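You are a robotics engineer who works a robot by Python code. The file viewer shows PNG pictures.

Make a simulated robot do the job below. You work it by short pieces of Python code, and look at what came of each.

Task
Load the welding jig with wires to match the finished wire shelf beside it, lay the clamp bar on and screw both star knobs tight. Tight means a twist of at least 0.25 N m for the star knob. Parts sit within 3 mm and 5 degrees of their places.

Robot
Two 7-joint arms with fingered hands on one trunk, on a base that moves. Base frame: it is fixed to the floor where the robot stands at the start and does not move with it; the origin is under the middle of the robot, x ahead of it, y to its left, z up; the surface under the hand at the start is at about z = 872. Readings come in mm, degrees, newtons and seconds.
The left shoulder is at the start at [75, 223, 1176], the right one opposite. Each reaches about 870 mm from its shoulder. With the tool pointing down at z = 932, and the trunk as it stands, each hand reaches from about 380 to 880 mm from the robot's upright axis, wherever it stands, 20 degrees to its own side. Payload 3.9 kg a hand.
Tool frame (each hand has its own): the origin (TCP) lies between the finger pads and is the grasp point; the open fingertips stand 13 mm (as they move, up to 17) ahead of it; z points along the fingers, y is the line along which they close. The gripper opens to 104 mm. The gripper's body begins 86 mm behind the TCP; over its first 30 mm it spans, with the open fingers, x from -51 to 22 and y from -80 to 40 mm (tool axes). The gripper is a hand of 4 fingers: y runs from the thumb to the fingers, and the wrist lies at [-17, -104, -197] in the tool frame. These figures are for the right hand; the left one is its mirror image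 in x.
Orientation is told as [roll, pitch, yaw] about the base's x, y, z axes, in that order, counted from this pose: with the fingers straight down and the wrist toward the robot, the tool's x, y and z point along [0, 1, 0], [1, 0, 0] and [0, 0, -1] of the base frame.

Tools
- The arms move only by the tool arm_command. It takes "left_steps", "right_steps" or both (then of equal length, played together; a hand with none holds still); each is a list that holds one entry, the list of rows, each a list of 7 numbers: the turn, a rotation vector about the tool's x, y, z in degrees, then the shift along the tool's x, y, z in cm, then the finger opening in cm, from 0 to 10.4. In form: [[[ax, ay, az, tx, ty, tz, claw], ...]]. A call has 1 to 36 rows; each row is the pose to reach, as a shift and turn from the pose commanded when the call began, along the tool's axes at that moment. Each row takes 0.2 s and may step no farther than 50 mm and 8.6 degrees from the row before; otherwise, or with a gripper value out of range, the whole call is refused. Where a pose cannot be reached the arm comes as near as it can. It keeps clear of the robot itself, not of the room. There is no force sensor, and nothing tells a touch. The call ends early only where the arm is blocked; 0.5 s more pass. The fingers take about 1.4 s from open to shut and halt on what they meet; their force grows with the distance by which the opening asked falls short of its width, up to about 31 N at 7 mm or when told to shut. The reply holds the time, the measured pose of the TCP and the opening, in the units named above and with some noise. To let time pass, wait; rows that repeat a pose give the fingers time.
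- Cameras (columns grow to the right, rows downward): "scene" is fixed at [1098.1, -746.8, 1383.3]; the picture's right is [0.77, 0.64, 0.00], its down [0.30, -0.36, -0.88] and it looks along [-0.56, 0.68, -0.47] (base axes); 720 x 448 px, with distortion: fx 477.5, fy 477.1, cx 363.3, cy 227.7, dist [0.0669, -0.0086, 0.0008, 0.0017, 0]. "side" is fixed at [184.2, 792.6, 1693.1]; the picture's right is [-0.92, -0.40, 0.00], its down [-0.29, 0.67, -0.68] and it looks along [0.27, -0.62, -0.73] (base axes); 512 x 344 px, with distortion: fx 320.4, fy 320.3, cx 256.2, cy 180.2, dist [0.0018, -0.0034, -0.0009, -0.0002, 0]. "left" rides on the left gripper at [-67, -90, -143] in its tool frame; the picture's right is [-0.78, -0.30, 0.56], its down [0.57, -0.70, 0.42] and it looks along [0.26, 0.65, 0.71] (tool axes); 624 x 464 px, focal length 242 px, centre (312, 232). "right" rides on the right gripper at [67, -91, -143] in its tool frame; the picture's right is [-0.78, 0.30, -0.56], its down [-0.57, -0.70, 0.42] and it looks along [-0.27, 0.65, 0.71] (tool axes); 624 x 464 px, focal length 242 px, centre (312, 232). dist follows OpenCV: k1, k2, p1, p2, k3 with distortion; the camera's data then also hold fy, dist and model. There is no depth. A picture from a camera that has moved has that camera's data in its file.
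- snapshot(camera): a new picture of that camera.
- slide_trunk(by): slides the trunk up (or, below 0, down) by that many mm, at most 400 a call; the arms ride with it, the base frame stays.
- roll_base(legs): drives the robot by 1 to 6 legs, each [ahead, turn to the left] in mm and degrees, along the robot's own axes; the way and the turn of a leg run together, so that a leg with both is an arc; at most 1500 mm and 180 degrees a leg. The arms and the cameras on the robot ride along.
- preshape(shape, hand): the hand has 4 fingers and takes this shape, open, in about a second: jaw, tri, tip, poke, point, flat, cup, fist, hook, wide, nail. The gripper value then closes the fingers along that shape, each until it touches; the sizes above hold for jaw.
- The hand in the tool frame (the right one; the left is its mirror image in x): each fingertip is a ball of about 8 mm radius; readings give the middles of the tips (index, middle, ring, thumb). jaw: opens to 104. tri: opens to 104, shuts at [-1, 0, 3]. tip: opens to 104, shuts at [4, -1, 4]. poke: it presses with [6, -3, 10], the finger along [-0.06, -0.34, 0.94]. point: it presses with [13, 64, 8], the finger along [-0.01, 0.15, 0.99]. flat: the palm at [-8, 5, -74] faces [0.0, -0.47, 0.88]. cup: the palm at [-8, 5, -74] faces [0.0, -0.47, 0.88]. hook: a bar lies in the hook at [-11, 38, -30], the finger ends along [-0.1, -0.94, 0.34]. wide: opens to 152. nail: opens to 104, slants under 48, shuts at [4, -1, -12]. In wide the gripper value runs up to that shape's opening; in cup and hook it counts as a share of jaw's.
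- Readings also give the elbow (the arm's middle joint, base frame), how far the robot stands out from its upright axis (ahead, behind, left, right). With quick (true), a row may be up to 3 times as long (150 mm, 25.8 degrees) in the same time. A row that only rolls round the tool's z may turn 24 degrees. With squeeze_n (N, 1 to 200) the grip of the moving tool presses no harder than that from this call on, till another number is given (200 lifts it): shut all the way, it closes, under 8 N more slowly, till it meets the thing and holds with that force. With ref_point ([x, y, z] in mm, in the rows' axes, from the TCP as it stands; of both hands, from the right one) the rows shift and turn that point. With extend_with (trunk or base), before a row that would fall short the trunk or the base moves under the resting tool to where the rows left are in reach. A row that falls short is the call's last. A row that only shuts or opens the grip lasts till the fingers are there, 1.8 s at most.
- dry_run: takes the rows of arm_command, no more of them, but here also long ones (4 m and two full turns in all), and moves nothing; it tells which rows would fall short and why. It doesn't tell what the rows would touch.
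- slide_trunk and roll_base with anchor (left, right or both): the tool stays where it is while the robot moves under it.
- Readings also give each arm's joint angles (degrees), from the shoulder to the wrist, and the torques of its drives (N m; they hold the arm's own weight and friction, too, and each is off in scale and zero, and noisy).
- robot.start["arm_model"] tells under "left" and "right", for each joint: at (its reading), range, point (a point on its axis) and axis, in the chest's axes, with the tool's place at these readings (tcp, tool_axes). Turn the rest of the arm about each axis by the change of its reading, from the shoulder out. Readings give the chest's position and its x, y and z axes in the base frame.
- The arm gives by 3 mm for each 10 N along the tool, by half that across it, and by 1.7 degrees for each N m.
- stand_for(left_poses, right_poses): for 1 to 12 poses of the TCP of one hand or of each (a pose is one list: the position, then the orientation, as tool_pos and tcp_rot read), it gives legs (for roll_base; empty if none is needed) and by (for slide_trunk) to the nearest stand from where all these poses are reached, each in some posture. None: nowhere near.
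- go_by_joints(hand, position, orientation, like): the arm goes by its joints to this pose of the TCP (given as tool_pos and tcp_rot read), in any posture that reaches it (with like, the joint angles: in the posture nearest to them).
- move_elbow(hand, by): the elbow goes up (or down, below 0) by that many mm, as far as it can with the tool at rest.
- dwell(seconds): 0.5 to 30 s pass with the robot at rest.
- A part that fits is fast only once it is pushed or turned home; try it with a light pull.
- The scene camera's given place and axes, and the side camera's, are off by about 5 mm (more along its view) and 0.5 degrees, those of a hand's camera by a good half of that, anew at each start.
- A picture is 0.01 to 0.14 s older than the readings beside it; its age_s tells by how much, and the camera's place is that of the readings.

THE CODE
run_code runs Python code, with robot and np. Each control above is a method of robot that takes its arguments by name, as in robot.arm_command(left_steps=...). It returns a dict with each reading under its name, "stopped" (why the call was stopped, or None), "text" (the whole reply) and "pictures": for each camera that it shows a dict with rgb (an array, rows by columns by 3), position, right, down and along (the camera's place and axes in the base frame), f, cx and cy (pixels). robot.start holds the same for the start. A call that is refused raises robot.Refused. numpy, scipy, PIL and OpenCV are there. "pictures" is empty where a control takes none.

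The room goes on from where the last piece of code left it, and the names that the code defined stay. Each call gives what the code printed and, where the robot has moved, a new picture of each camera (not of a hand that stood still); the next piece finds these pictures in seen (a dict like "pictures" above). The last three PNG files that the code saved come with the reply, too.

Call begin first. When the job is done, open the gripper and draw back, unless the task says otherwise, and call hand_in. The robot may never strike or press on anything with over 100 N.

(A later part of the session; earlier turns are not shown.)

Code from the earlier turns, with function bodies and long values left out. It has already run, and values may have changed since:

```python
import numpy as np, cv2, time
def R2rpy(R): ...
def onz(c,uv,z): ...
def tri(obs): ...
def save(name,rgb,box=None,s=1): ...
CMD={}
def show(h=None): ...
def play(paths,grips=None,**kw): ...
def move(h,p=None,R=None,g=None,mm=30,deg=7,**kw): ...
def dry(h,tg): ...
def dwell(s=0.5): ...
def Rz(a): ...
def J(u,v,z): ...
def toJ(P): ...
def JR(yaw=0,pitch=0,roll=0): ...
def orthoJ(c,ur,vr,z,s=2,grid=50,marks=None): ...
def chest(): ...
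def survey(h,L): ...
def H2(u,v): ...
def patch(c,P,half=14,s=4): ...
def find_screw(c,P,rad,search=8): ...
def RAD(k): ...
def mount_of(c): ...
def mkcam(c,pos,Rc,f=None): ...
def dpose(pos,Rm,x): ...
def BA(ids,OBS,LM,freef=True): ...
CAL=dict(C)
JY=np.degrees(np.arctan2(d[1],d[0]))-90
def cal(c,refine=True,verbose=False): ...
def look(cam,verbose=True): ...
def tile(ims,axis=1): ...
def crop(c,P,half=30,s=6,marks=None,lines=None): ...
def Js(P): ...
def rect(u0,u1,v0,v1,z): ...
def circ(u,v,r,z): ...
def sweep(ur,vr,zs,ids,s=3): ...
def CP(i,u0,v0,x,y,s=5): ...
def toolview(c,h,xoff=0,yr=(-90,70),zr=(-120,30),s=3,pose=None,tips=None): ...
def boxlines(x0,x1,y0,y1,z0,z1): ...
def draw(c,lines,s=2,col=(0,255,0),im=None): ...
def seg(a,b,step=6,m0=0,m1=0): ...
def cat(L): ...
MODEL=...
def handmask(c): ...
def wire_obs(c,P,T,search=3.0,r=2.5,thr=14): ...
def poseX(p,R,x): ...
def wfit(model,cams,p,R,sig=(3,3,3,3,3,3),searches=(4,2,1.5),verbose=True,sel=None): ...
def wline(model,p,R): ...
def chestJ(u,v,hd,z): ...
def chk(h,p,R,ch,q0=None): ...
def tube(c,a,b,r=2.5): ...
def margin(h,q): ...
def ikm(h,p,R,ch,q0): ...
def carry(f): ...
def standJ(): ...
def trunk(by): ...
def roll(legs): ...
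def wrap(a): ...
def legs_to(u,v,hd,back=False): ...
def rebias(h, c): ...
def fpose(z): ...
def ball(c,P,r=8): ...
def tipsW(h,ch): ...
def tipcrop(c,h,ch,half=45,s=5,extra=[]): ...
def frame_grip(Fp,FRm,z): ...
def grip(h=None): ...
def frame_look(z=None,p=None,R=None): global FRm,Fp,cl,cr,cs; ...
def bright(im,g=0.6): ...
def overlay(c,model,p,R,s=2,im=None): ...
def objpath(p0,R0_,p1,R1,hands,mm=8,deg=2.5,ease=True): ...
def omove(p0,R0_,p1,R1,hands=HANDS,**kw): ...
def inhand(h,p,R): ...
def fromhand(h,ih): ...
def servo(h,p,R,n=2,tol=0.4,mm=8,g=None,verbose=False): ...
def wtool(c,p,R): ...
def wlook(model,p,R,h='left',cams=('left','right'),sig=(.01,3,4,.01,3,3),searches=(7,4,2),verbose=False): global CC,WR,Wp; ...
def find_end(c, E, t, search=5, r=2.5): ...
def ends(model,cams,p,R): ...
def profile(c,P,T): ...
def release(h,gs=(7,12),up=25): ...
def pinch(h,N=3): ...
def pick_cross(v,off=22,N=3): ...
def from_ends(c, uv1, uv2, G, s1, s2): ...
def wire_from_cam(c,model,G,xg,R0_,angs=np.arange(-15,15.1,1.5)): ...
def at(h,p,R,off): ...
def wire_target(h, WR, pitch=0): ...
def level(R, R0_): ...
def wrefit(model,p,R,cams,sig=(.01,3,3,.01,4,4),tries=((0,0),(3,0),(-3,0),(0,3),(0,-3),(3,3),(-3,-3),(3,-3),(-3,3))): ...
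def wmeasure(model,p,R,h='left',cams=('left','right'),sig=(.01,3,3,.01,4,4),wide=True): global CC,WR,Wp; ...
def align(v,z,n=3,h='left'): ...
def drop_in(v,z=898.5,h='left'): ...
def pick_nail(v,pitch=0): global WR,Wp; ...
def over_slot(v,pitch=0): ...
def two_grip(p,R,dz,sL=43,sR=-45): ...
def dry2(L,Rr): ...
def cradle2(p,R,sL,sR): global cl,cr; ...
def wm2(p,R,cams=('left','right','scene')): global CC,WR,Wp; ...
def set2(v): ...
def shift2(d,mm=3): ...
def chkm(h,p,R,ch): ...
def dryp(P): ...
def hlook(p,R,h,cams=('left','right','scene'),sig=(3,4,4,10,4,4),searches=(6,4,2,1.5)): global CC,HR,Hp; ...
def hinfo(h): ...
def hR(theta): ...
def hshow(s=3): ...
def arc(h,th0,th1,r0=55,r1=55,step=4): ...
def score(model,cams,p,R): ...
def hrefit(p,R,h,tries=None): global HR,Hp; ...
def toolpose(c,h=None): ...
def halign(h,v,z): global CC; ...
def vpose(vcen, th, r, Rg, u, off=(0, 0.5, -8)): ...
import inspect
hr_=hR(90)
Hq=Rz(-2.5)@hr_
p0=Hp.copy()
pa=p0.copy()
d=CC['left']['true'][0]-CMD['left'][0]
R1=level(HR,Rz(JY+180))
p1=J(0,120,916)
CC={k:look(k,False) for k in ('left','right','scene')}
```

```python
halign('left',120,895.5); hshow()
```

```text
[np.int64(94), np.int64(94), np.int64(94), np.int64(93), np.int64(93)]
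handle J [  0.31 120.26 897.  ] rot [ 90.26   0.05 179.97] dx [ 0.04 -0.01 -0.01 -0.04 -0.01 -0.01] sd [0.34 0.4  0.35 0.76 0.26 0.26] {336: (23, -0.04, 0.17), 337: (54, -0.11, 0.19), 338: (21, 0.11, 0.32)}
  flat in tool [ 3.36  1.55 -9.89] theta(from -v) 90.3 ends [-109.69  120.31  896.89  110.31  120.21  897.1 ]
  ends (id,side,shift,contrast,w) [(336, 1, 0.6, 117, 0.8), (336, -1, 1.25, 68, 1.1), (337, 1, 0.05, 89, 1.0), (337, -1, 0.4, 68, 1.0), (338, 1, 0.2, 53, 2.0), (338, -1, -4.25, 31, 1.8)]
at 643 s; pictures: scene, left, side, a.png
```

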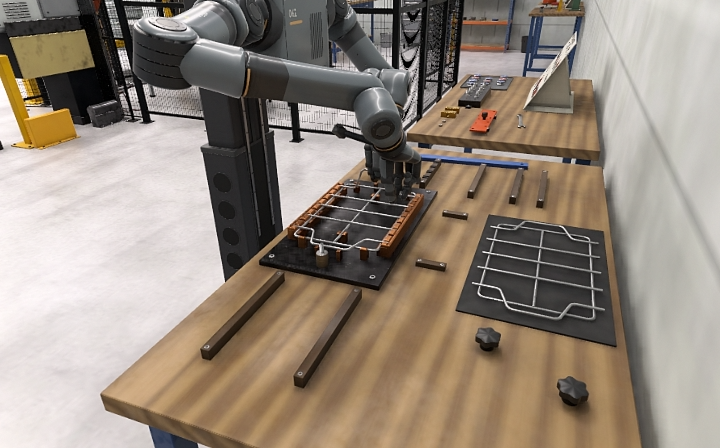

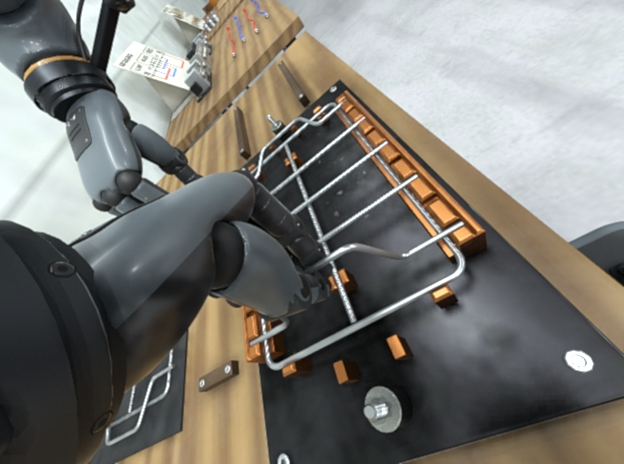

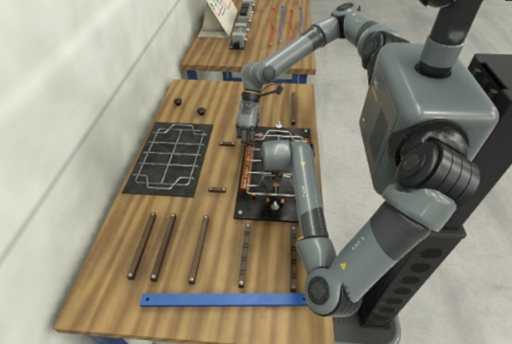

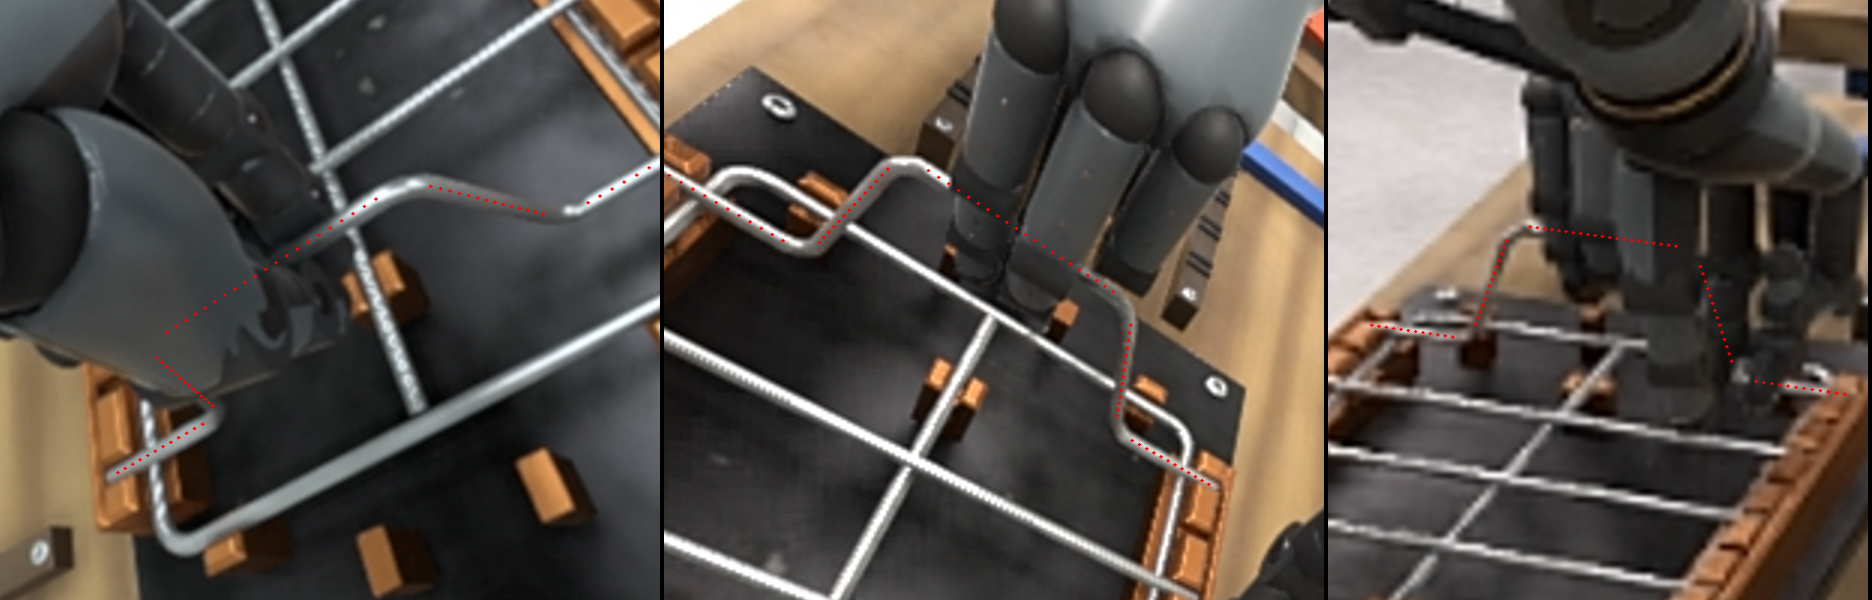

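```python
rebias('left',CC['left'])
u0=toJ(CC['left']['true'][0])[0]; print(u0, R2rpy(CMD['left'][1]))
ths=np.linspace(94,150,17)
path=[vpose(120,th,54,JR(-90,10*min(1,(th-90)/50),0),u0) for th in ths]
print(toJ(CMD['left'][0]),toJ(path[0][0]),toJ(path[-1][0]))
dryp({'left':path}); play({'left':path}); dwell(1.0)
CC={k:look(k,False) for k in ('left','right','scene')}
hrefit(J(0,120,897),hR(150),'left',[(0,0,0,a,0,0) for a in (-4,0,4)]); hshow(); show()
```

```text
-3.118533706516589 [  0.27  -0.06 -68.7 ]
[ -3.12 121.91 942.09] [ -3.12 124.38 942.88] [ -3.12 168.65 916.21]
[np.int64(112), np.int64(111), np.int64(110)]
handle J [ -0.17 119.98 896.65] rot [ 148.31   -0.14 -179.81] dx [-0.01  0.05 -0.05  0.05  0.02  0.04] sd [0.35 0.92 0.79 1.1  0.53 0.62] {339: (28, 0.09, 0.24), 340: (56, -0.2, 0.4), 341: (36, 0.36, 0.44)}
  flat in tool [ 2.1  -0.3  -9.11] theta(from -v) 148.3 ends [-110.17  119.61  896.92  109.82  120.36  896.38]
  ends (id,side,shift,contrast,w) [(339, 1, 0.5, 114, 0.8), (340, 1, -0.1, 92, 1.0), (340, -1, -0.35, 71, 1.0), (341, 1, -0.1, 56, 2.0)]
left pos [395.1 164.4 916.4] rot [0.3, 10.2, -71.2] w 0.0 q [ 30.   34.7 -63.8 126.3  46.1 -75.   -8.4] elb [ 163.   500.1 1086.1]
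right pos [552.   10.6 964.8] rot [0.0, -0.2, 96.9] w 10.1 q [ 21.   85.9 -38.  124.  104.7 -48.3 -47.7] elb [ 355.6 -338.7 1273.3]
at 648 s; pictures: scene, left, side, a.png
```

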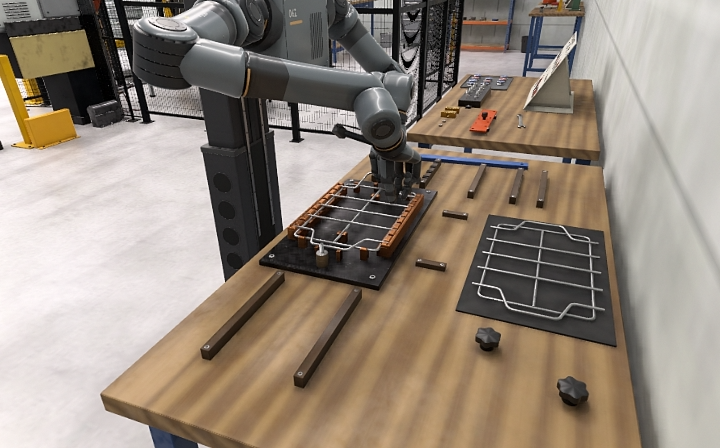

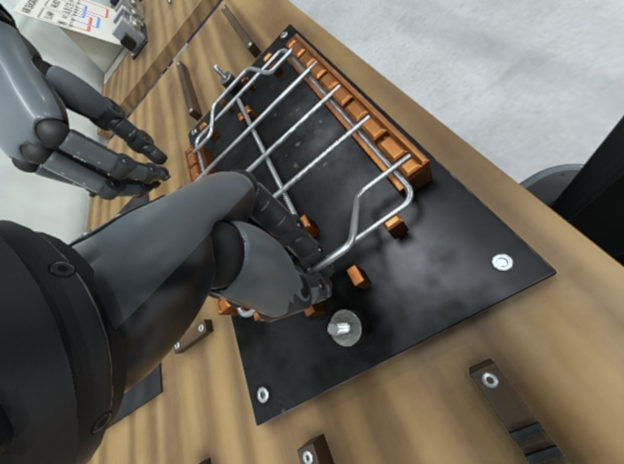

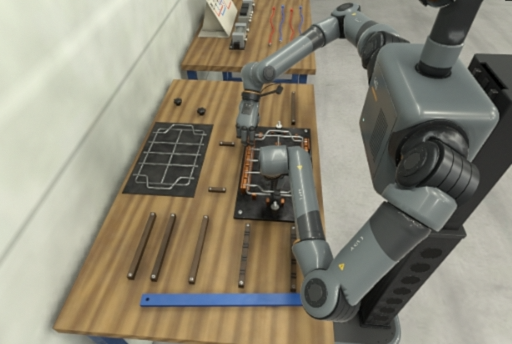

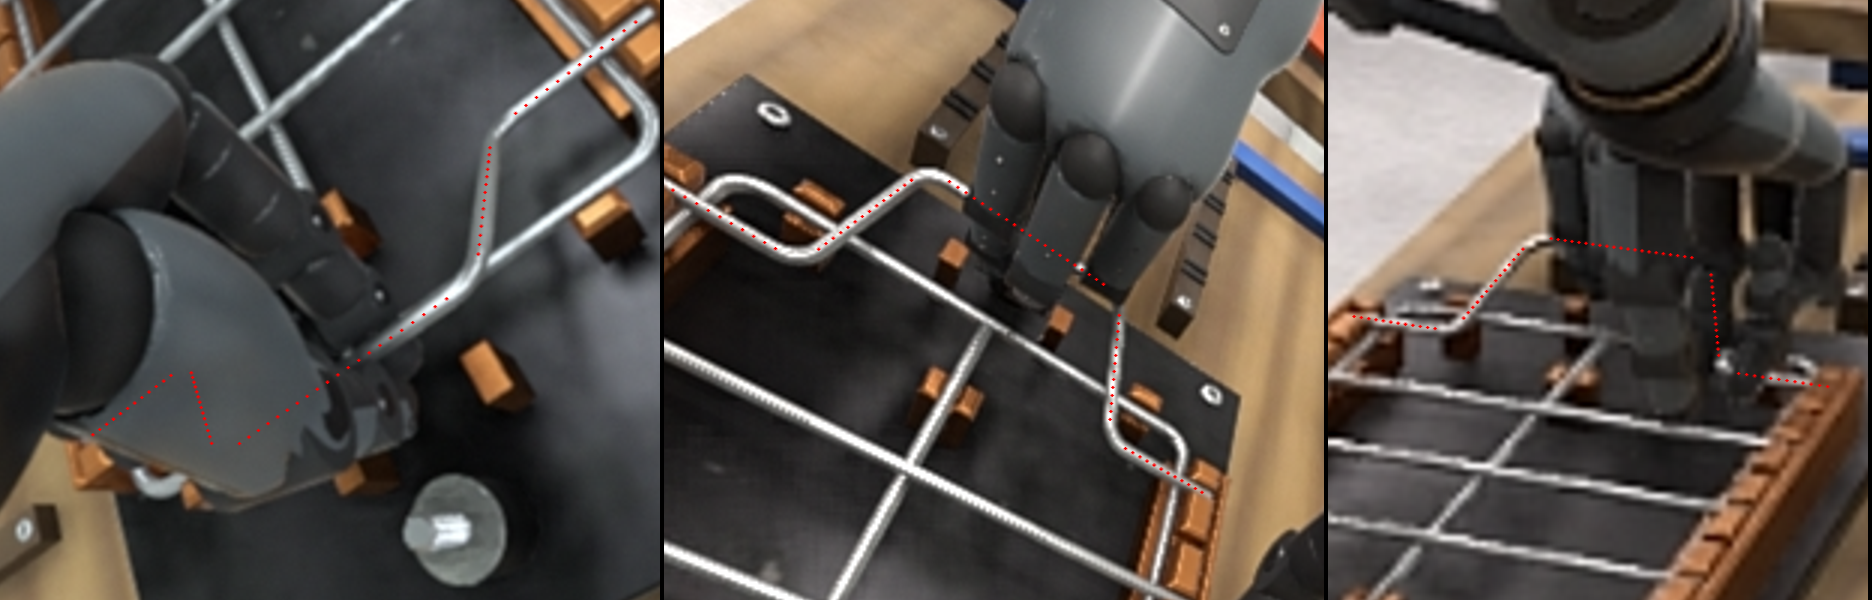

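```python
arc('left',148.3,154.3,55,55,step=1.5)
dwell(0.6)
for g in (4,8): play({'left':[CMD['left']]*4},{'left':g})
dwell(0.8)
CC={k:look(k,False) for k in ('left','right','scene')}
hrefit(J(0,120,897),hR(170),'left',[(0,0,0,a,0,0) for a in (-15,-10,-5,0,5,10,15)]); hshow(); show()
```

```text
[np.int64(120), np.int64(120), np.int64(120), np.int64(119), np.int64(112), np.int64(97), np.int64(68)]
handle J [  0.2  120.72 896.46] rot [ 179.68   -0.4  -179.51] dx [ 0.09  0.09 -0.11  0.17  0.08  0.1 ] sd [0.35 0.51 0.56 0.74 0.37 0.41] {342: (31, 0.09, 0.15), 343: (61, -0.02, 0.27), 344: (36, 0.2, 0.41)}
  flat in tool [ 1.08 -1.53 15.67] theta(from -v) 179.7 ends [-109.79  119.79  897.22  110.19  121.66  895.7 ]
  ends (id,side,shift,contrast,w) [(342, 1, 0.7, 112, 0.8), (343, 1, -0.1, 96, 1.0), (343, -1, -0.35, 79, 1.0), (344, 1, -0.05, 54, 2.0), (344, -1, -4.55, 23, 1.8)]
left pos [394.7 167.1 912.8] rot [0.3, 10.2, -71.4] w 6.6 q [ 29.5  35.2 -63.9 126.   46.1 -74.3  -9. ] elb [ 159.3  502.8 1086.2]
right pos [552.   10.5 964.8] rot [0.0, -0.2, 96.9] w 10.1 q [ 21.   85.9 -38.  124.  104.7 -48.3 -47.7] elb [ 355.6 -338.7 1273.3]
at 653 s; pictures: scene, left, side, a.png
```

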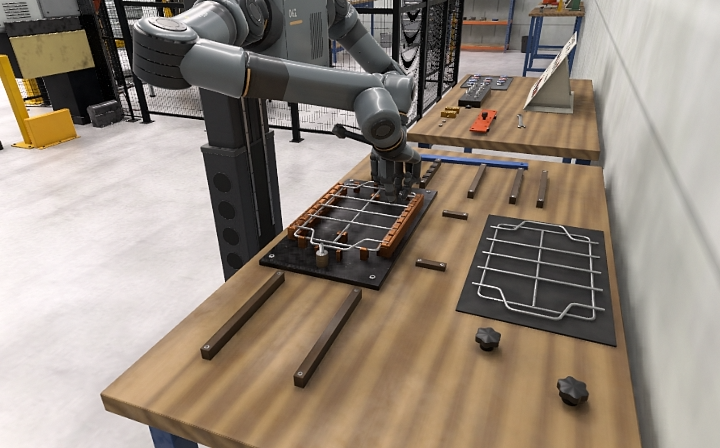

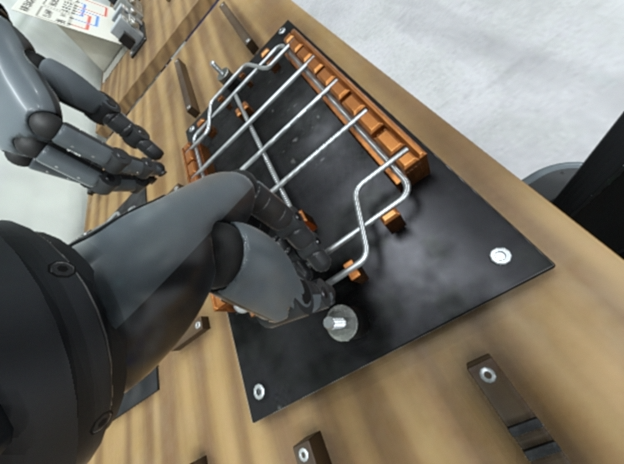

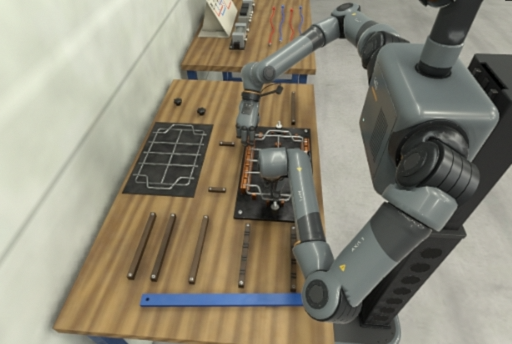

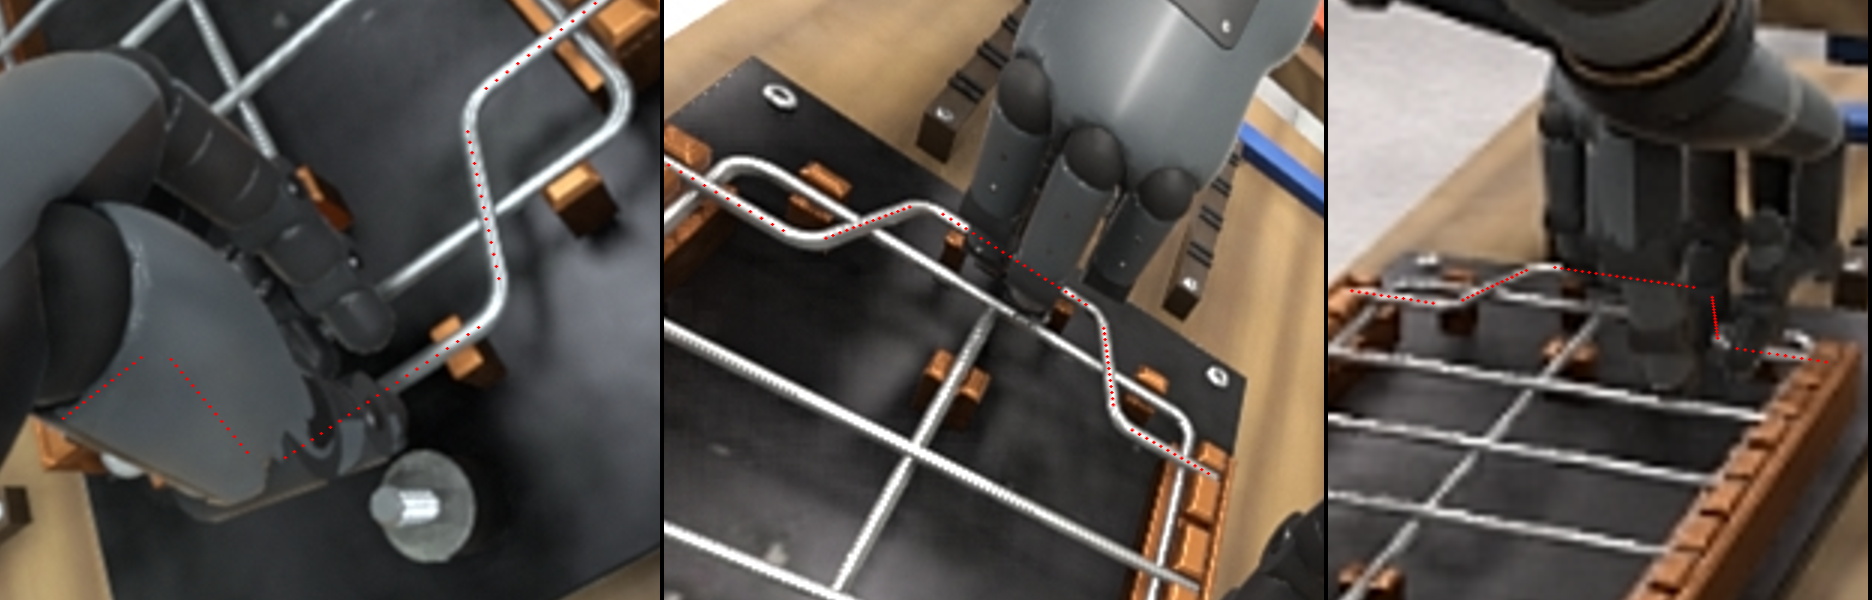

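```python
play({'left':[CMD['left']]*3},{'left':12})
move('left',CMD['left'][0]+[0,0,30],mm=5)
move('left',J(30,200,1010),JR(-90,0,0),mm=15)
move('right',J(130,-150,1030),JR(70,0,0),mm=25)
dwell(0.8)
CC={k:look(k,False) for k in ('left','right','scene','side')}
cams=list(CC.values())
def checkall(cams):
    out={}
    out['h2']=wfit('handle',cams,J(0,120,897),hR(180),searches=(3,2,1.5))
    out['h1']=wfit('handle',cams,J(0,-120,897),hR(0),searches=(3,2,1.5))
    for v in (-60,0,60): out[v]=wfit('cross',cams,J(0,v,897),Rz(JY),searches=(3,2,1.5))
    out['fr']=wfit('frame',cams,J(0,0,892),Rz(JY),searches=(3,2,1.5))
    return out
print({k:(np.shape(v[0]) if isinstance(v,tuple) else np.shape(v)) for k,v in MODEL.items()})
o=checkall(cams)
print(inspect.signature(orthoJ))
save('a.png',tile([orthoJ(CC['scene'],(-150,560),(-260,260),897,1.5),]))
save('b.png',tile([orthoJ(CC['side'],(-150,560),(-260,260),897,1.5),]))
```

```text
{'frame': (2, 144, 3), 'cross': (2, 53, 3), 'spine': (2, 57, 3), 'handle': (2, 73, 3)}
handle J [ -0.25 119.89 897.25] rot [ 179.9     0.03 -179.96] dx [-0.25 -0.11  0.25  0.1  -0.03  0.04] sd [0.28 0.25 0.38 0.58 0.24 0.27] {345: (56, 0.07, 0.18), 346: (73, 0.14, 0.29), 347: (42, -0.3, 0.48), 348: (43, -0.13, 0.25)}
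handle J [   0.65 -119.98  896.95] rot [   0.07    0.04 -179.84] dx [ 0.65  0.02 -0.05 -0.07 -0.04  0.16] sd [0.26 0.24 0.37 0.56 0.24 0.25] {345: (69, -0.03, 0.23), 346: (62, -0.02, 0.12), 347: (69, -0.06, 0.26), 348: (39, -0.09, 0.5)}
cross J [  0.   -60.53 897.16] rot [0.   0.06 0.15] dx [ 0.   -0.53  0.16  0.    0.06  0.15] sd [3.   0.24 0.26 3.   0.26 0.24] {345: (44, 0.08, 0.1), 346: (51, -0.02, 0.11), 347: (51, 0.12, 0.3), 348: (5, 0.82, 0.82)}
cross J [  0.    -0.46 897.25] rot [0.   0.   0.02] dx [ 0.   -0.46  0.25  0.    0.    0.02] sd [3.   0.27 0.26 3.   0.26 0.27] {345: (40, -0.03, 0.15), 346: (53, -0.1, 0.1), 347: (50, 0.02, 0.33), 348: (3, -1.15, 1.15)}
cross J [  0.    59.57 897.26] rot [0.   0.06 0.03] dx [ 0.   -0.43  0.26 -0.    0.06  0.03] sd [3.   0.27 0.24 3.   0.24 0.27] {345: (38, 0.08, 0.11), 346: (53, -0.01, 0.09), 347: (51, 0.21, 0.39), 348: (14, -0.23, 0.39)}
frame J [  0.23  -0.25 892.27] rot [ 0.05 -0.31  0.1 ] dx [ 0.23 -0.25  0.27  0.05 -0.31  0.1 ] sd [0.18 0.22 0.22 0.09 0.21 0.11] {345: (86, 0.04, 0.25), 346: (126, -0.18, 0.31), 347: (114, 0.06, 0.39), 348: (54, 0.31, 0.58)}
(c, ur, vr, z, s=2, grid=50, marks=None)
at 659 s; pictures: scene, right, left, side, a.png, b.png
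```

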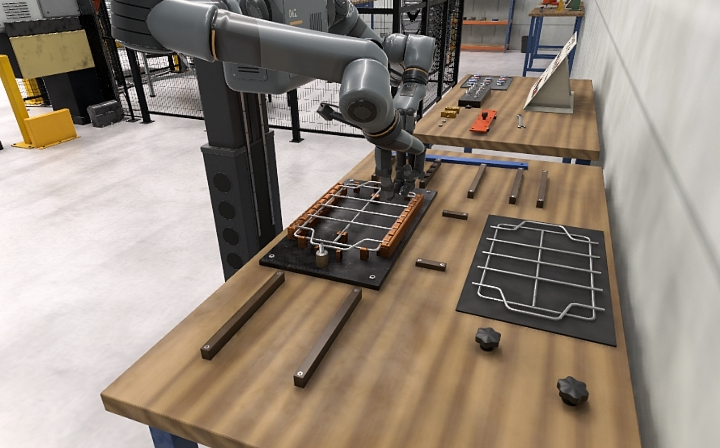

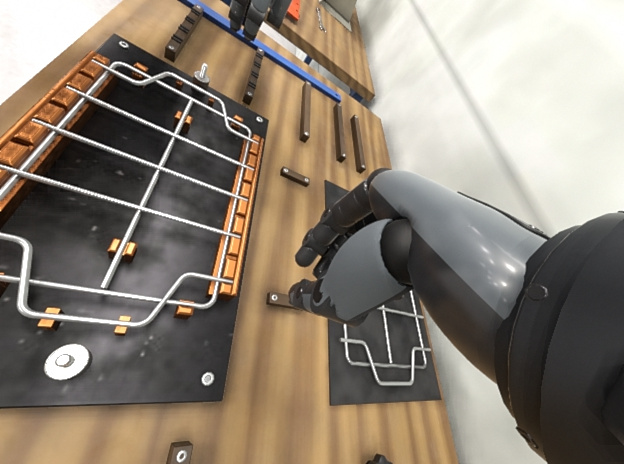

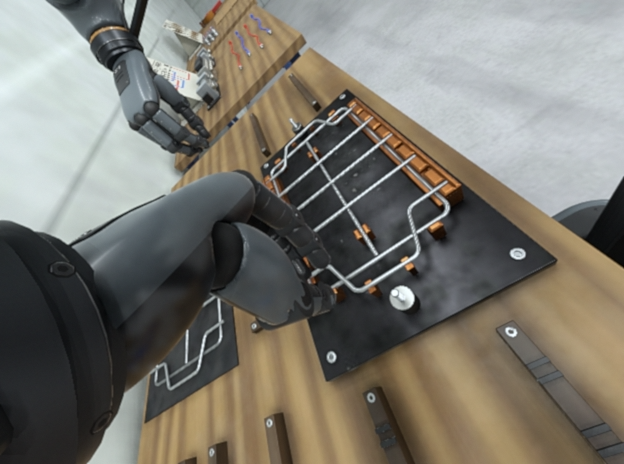

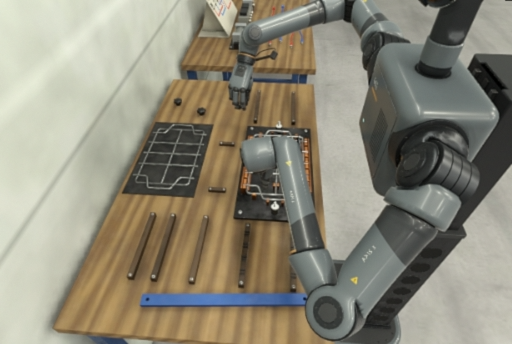

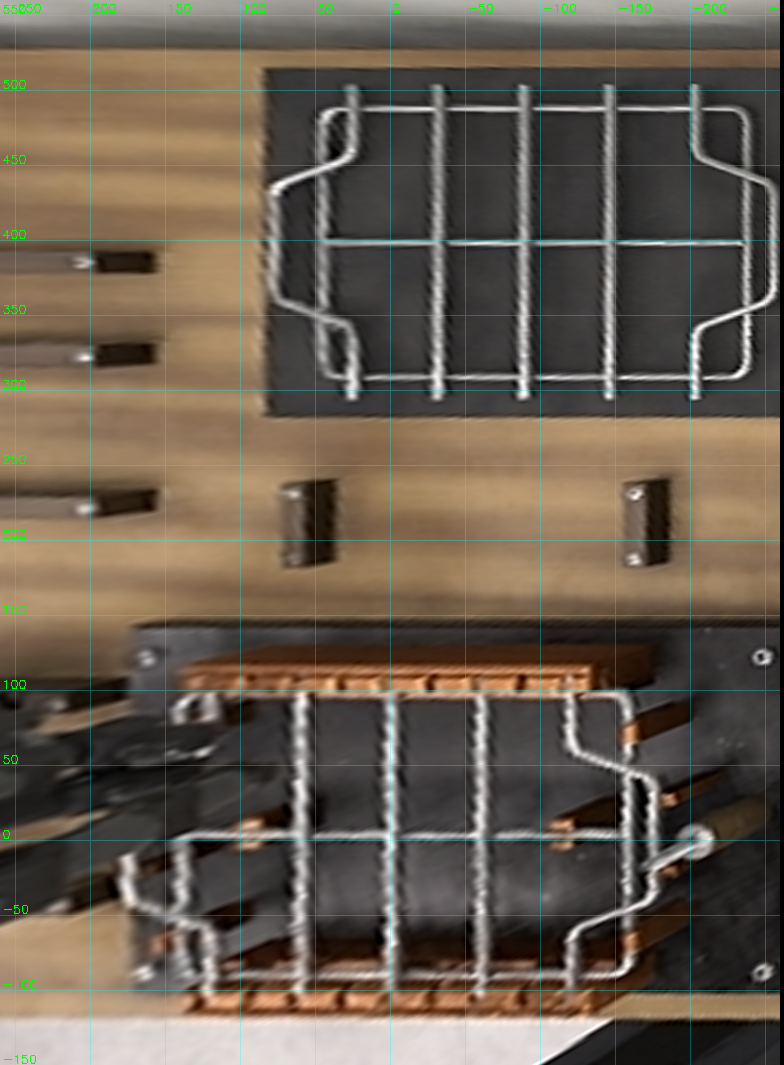

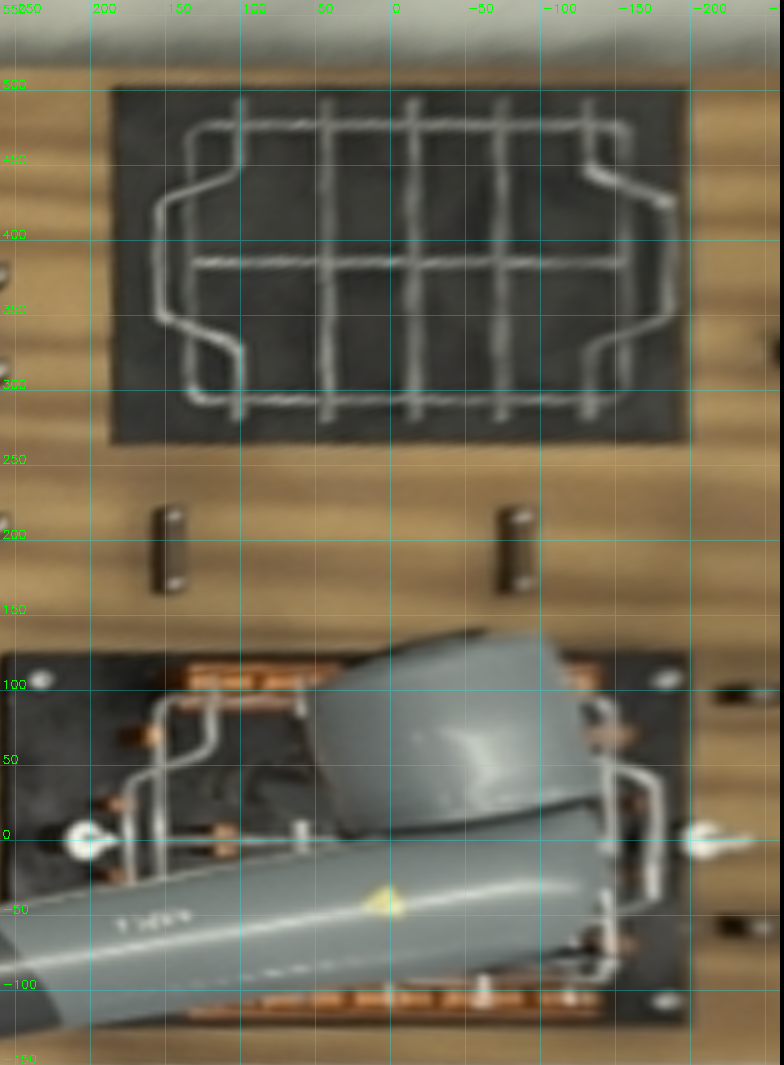

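```python
BV=[]
tg=[(J(30,300,1010),JR(-60,0,0)),(J(60,400,980),JR(-20,0,0)),(J(180,400,960),JR(0,0,0))]
print(dry('left',tg))
move('left',*tg[0],mm=25); move('left',*tg[1],mm=25); dwell(0.6); BV.append(look('left'))
move('left',J(250,420,950),JR(0,0,0),mm=25); dwell(0.6); BV.append(look('left'))
save('a.png',tile([BV[0]['rgb'],BV[1]['rgb']]))
show()
```

```text
every row is in reach
left fingertips at the last pose, as now bent (base frame): [[511.0, 439.0, 958.0], [505.0, 457.0, 958.0], [479.0, 468.0, 1016.0], [482.0, 438.0, 959.0]]
img 349 left screws ['C', 'r0', 'r2', 'r4', 'r5', 'r6', 's0', 's1'] corr [ 0.57 -0.58  0.12  0.   -0.09 -0.06] true-cmd(J) [ 0.86 -1.56  0.67] [-0.09 -0.06 -0.33]
img 350 left screws ['r4', 'r5', 'r6', 'r9'] corr [ 0.41 -0.6  -1.21  0.05 -0.02 -0.11] true-cmd(J) [ 2.26 -2.08  1.29] [ 0.11 -0.17 -0.45]
left pos [555.1 483.5 952.5] rot [0.1, -0.2, 18.4] w 10.3 q [ 13.9  13.8 -13.4 104.3   5.1 -78.3  19.9] elb [ 127.6  414.8 1029.4]
right pos [ 624.8  -92.1 1029.4] rot [0.1, -0.2, 89.0] w 10.1 q [ 17.4  96.  -26.2 109.1 125.8 -57.  -61.2] elb [ 339.8 -349.2 1320.5]
at 666 s; pictures: scene, left, side, a.png
```

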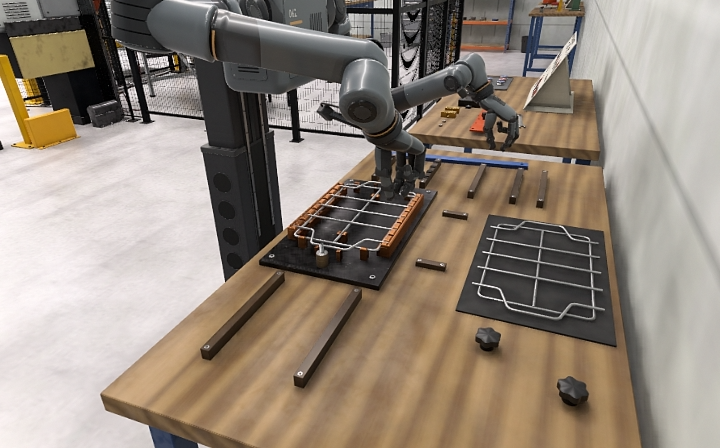

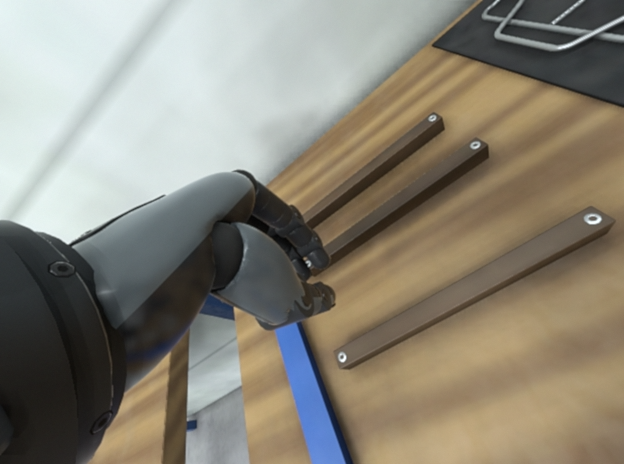

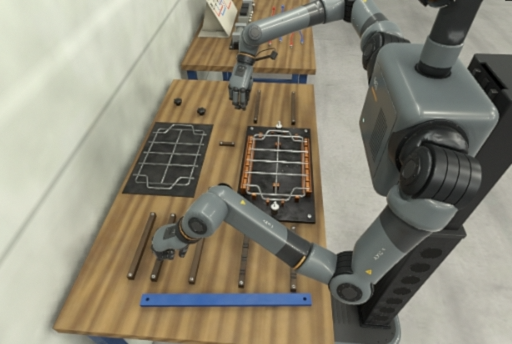

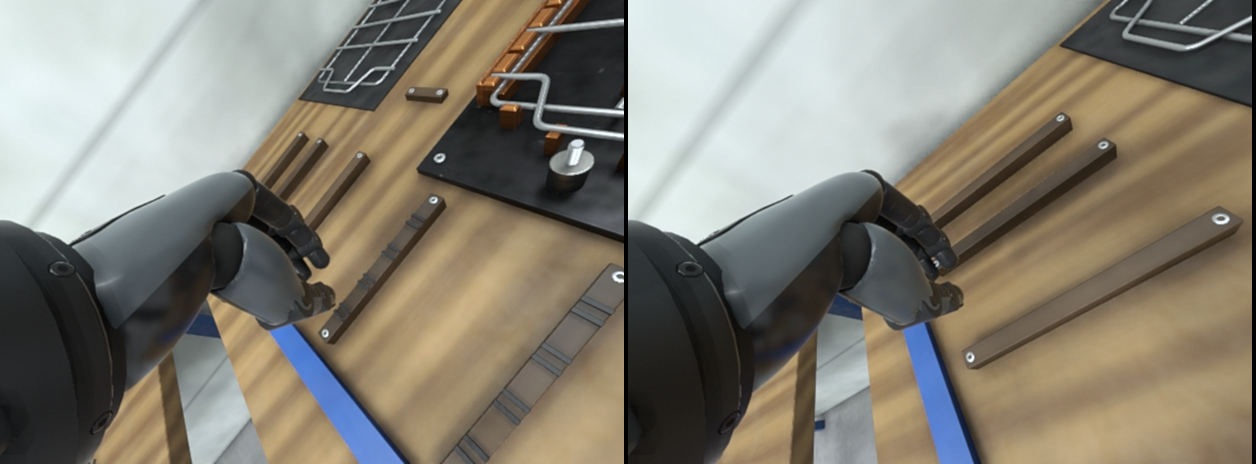

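```python
RL=JR(-90,0,0)
tg=[(J(280,450,960),JR(-45,0,0)),(J(300,450,950),RL),(J(110,470,960),RL),(J(20,470,960),RL)]
print(dry('left',tg))
move('left',*tg[0],mm=25); 
BV=[]
for t in tg[1:]:
    move('left',*t,mm=25); dwell(0.6); BV.append(look('left'))
save('a.png',tile([b['rgb'] for b in BV])); show()
```

```text
every row is in reach
left fingertips at the last pose, as now bent (base frame): [[318.0, 442.0, 957.0], [336.0, 448.0, 957.0], [347.0, 473.0, 1016.0], [316.0, 472.0, 958.0]]
img 351 left screws ['C', 'r0', 'r4', 'r5', 'r7', 'r8', 'r9', 's0', 's1'] corr [ 0.27  0.64 -0.37  0.02 -0.01 -0.01] true-cmd(J) [ 3.2  -1.06  1.73] [-0.06 -0.16 -0.27]
img 352 left screws ['C', 'D', 'r0', 'r1', 'r2', 'r3', 'r7', 'r8', 'r9', 's1'] corr [-0.19  0.83  0.29 -0.05  0.1   0.01] true-cmd(J) [ 2.74 -0.84  2.49] [-0.08 -0.1  -0.32]
img 353 left screws ['D', 'r1', 'r3', 'r7', 'r8', 'r9'] corr [-0.08 -0.62 -0.45 -0.06  0.06 -0.04] true-cmd(J) [1.88 0.17 2.55] [-0.11 -0.14 -0.31]
left pos [320.7 458.4 963. ] rot [0.3, -0.1, -71.5] w 10.3 q [-10.5  39.1   6.  130.2  79.6 -98.4 -61. ] elb [ -30.7  492.2 1073.8]
right pos [ 624.3  -92.5 1029.9] rot [0.1, -0.2, 89.0] w 10.1 q [ 17.4  95.9 -26.3 109.1 125.7 -56.9 -61.2] elb [ 336.3 -349.5 1322.3]
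at 674 s; pictures: scene, left, side, a.png
```

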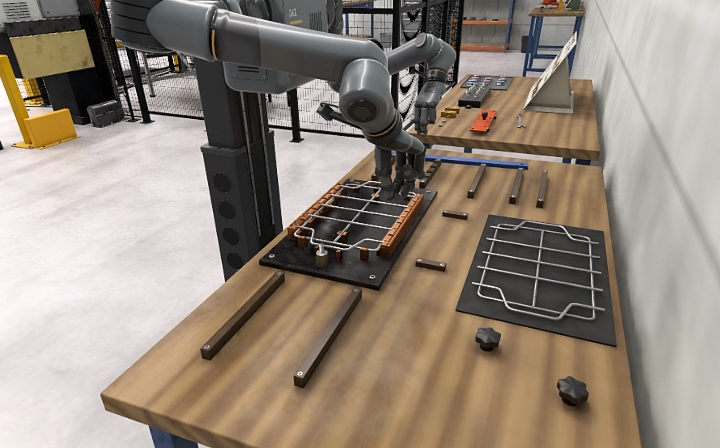

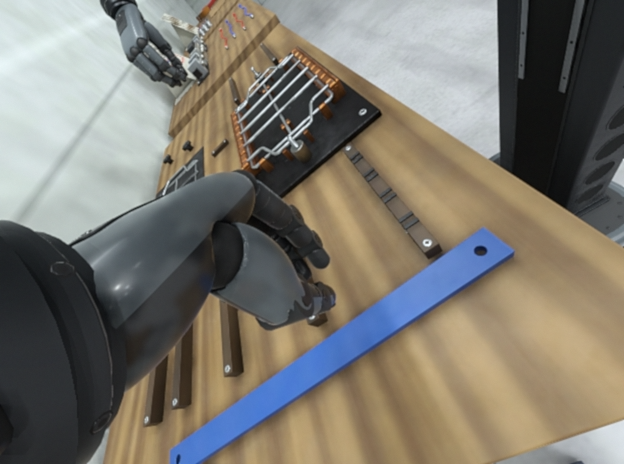

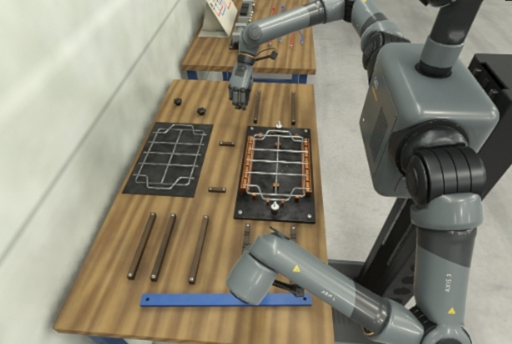

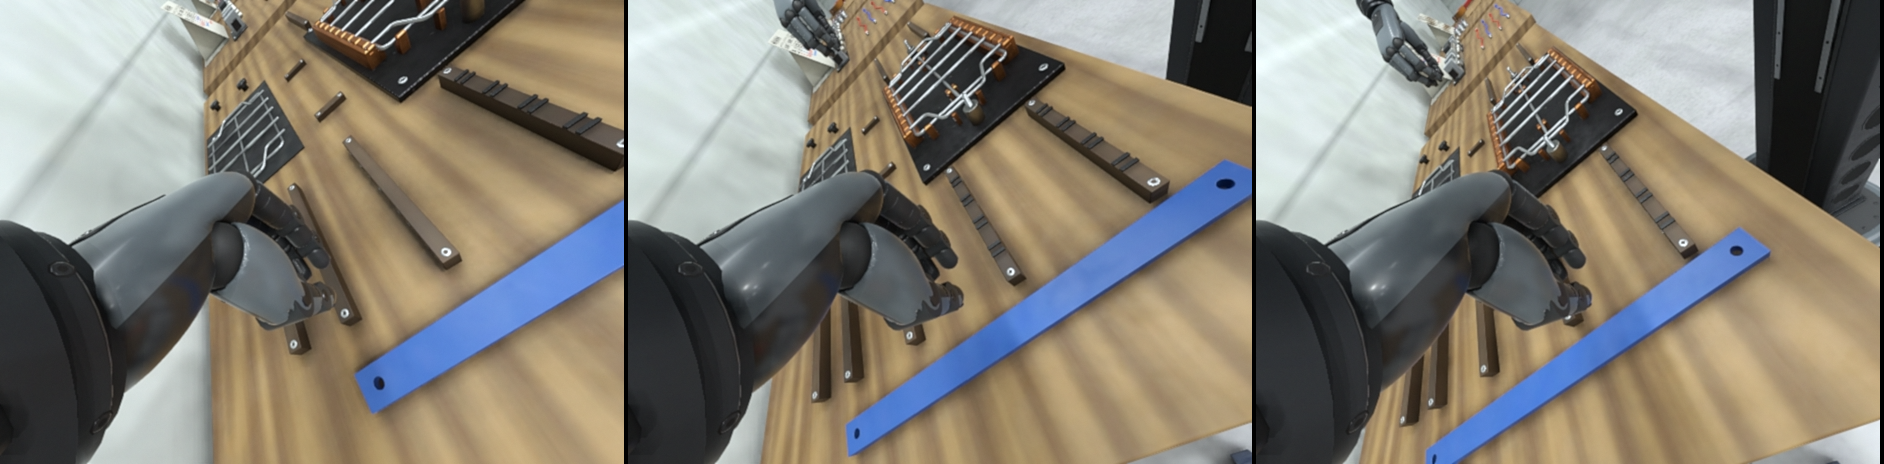

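```python
def find_hole(c,uv0,r=12):
    im=c['rgb'].astype(float); x0,y0=int(round(uv0[0])),int(round(uv0[1]))
    ys,xs=np.mgrid[max(0,y0-r):min(im.shape[0],y0+r+1),max(0,x0-r):min(im.shape[1],x0+r+1)]
    b=im[ys,xs,2]; blue=(im[ys,xs,2]-im[ys,xs,0])>50
    hi=np.median(b[blue]); lo=b.min(); w=np.clip((hi-b)/(hi-lo),0,1)
    from scipy.ndimage import label, binary_dilation
    lab,n=label(w>0.6); 
    best=min(range(1,n+1),key=lambda k:np.hypot(xs[lab==k].mean()-uv0[0],ys[lab==k].mean()-uv0[1]))
    m=binary_dilation(lab==best,iterations=1); ww=np.clip((w-0.15)/0.55,0,1)*m
    return np.array([(ww*xs).sum(),(ww*ys).sum()])/ww.sum(), ww.sum()
far=[(BV[0],(379,383)),(BV[1],(857-628,434)),(BV[2],(1434-1256,458)),(CAL[321],(380,415)),(CAL[318],(383,447)),(CAL[322],None)]
near=[(BV[1],(1225-628,184)),(BV[2],(1736-1256,250))]
fo=[(c,find_hole(c,uv,7)[0]) for c,uv in far if uv is not None]; no=[(c,find_hole(c,uv)[0]) for c,uv in near]
print([o[1] for o in fo],[o[1] for o in no])
print(tri(fo),tri(no))
for z in (866,868,870,872,875):
    print(z,[np.round(toJ(onz(c,uv,z))[:2],1) for c,uv in fo+no])
save('a.png',tile([orthoJ(BV[0],(220,380),(440,580),870,4,10),orthoJ(BV[1],(-130,30),(440,580),870,4,10),orthoJ(BV[2],(-130,30),(440,580),870,4,10)]))
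```

```text
[array([379.18, 383.34]), array([228.52, 433.09]), array([177.77, 458.82]), array([380.85, 416.16]), array([384.55, 447.72])] [array([597.03, 183.5 ]), array([480.17, 250.33])]
(array([587.1 , 596.16, 870.91]), [[0.4, -0.5], [0.1, 0.3], [-0.1, 0.2], [-0.2, -0.2], [-0.5, 0.2]]) (array([211.29, 432.44, 870.39]), [[0.1, 0.1], [-0.0, -0.1]])
866 [array([321.1, 514.5]), array([324.7, 513.6]), array([326.3, 513.8]), array([320.7, 514.9]), array([320.6, 515.1]), array([-92.4, 480. ]), array([-90.6, 480.1])]
868 [array([320.3, 514.8]), array([322.4, 514. ]), array([323.2, 514.2]), array([319.9, 515. ]), array([319.7, 515. ]), array([-91.2, 480.7]), array([-90.2, 480.8])]
870 [array([319.6, 515. ]), array([320.1, 514.4]), array([320.1, 514.6]), array([319.1, 515. ]), array([318.8, 514.9]), array([-90. , 481.4]), array([-89.8, 481.5])]
872 [array([318.9, 515.2]), array([317.7, 514.8]), array([317. , 514.9]), array([318.3, 515.1]), array([317.9, 514.8]), array([-88.8, 482.1]), array([-89.4, 482.2])]
875 [array([317.8, 515.5]), array([314.2, 515.4]), array([312.3, 515.5]), array([317. , 515.1]), array([316.6, 514.6]), array([-87.1, 483.1]), array([-88.8, 483.2])]
at 674 s; pictures: a.png
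```

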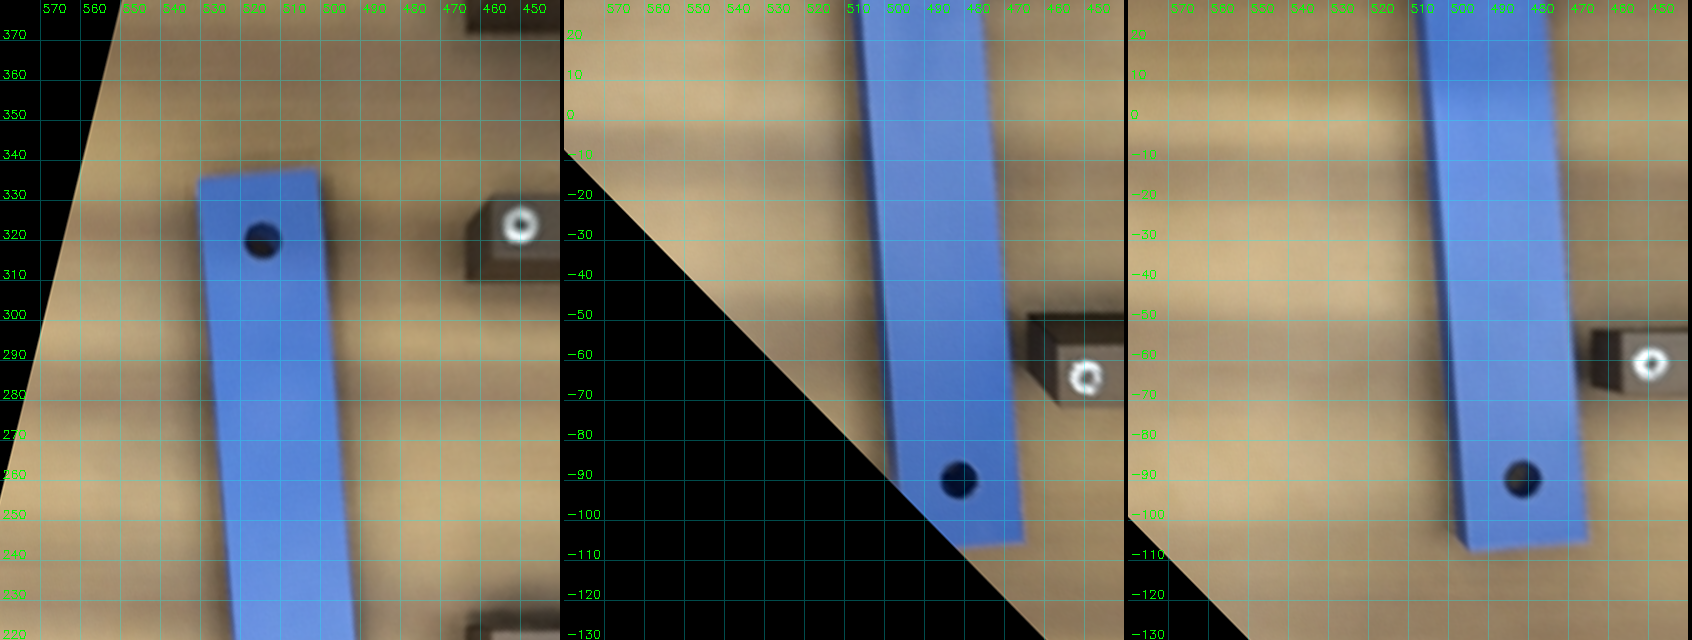

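```python
BC=J(114.6,498.3,870.5); BY=4.67
ch=chest(); print(toJ(ch[0]))
print(robot.start['arm_model']['left'])
def qq(h,p,R,ch):
    q0=np.array([20,40,-25,110,70,-80,-40.])
    q,m,el=ikm(h,p,R,ch,q0); return '%s m%.0f q%s elb%s'%(h[0],m,np.round(q),np.round(toJ(el)))
for (u,v,hd,z) in [(-345,209,0,1294),(-430,209,0,1294),(-430,209,-20,1294),(-400,100,0,1294),(-400,0,0,1294),(-345,209,-25,1294)]:
    c_=chestJ(u,v,hd,z); print((u,v,hd))
    for h,y in (('right',90),('left',-90)):
        print('  pick',qq(h,J(117,498,873),JR(y+BY,0,0),c_),' place',qq(h,J(0,0,912),JR(0,0,0),c_))
save('a.png',tile([orthoJ(BV[1],(40,200),(420,560),878,4,10),orthoJ(BV[1],(40,200),(420,560),870.5,4,10)]))
```

```text
[-346.47  208.09 1294.1 ]
{'at': [14.48, 34.48, -2.13, 127.62, 28.71, -98.69, 25.34], 'range': [[-66.0, 170.0], [-23.0, 147.0], [-147.0, 147.0], [2.0, 144.0], [-164.0, 164.0], [-115.0, 115.0], [-172.0, 172.0]], 'point': [[69.8, 153.5, 0.1], [74.9, 222.8, 0.7], [95.7, 271.2, -68.3], [172.9, 380.8, -222.8], [264.1, 346.0, -165.8], [429.5, 303.5, 2.7], [462.6, 303.5, -41.3]], 'axis': [[0.0001, -0.9553, -0.2955], [0.9682, -0.0739, 0.239], [-0.2389, -0.5572, 0.7953], [0.0384, -0.8237, -0.5657], [-0.6227, 0.423, -0.6583], [-0.3418, -0.9038, -0.2575], [-0.6018, 0.0, 0.7987]], 'slides': [False, False, False, False, False, False, False], 'tcp': [533.9, 286.7, -193.9], 'tool_axes': [[-0.0001, 1.0, 0.0], [1.0, 0.0001, 0.0], [0.0, 0.0, -1.0]]}
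(-345, 209, 0)
  pick r m14 q[ 61.  -9. -71.  54.  73. -48. -30.] elb[ -36.  103. 1154.]  place r m-7 q[-43. -18. -22. 139. -17. -66. -11.] elb[-424.  100. 1068.]
  pick l m20 q[  5.  48. -11. 102.  82. -80. -69.] elb[-224.  641. 1098.]  place l m14 q[ 24.  -9. -79.  90. -16. -99.  84.] elb[-162.  351. 1037.]
(-430, 209, 0)
  pick r m-24 q[ 74. -18. -72.  25.  98. -44. -52.] elb[-126.  156. 1203.]  place r m14 q[-20.   6. -18. 130.  -8. -74.  13.] elb[-438.  -32. 1014.]
  pick l m20 q[ 22.  43. -17.  82.  82. -82. -74.] elb[-226.  612. 1106.]  place l m20 q[ 46.  -3. -80.  85.   6. -92.  93.] elb[-154.  361. 1092.]
(-430, 209, -20)
  pick r m-97 q[ 77. -18. -88.  51.  96. -30. -39.] elb[-162.   58. 1206.]  place r m20 q[  1.  14. -38. 117.  -2. -75.  22.] elb[-431.  -82. 1009.]
  pick l m20 q[ -9.  48.  12.  94.  85. -82. -74.] elb[-226.  607. 1106.]  place l m20 q[ 14.  -2. -53.  95. -26. -95.  73.] elb[-219.  330. 1018.]
(-400, 100, 0)
  pick r m-72 q[ 77. -18. -87.  38.  95. -29. -31.] elb[ -96.   50. 1207.]  place r m14 q[-16.  15. -41. 129. -21. -77.  38.] elb[-396. -178. 1016.]
  pick l m20 q[ 19.  49.  -9.  74.  87. -88. -86.] elb[-216.  530. 1122.]  place l m20 q[ 10.   2. -65. 104. -24. -91.  65.] elb[-267.  305. 1010.]
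(-400, 0, 0)
  pick r m-142 q[ 79. -18. -92.  45.  84. -19. -12.] elb[ -95.  -49. 1211.]  place r m20 q[ -3.  12. -56. 119. -26. -86.  53.] elb[-329. -258. 1006.]
  pick l m20 q[  31.   51.  -11.   46.   87.  -94. -105.] elb[-168.  428. 1158.]  place l m20 q[ -3.  12. -56. 119. -26. -86.  53.] elb[-329.  258. 1005.]
(-345, 209, -25)
  pick r m-79 q[ 74. -18. -91.  63.  85. -31. -28.] elb[ -97.   33. 1192.]  place r m14 q[-11.  16. -43. 128.  -7. -74.  18.] elb[-435.  -61. 1012.]
  pick l m20 q[-31.  36.  27. 112.  81. -86. -75.] elb[-227.  592. 1095.]  place l m14 q[   4.   -1.  -60.  103.  -35. -101.   78.] elb[-171.  339. 1007.]
at 674 s; pictures: a.png
```

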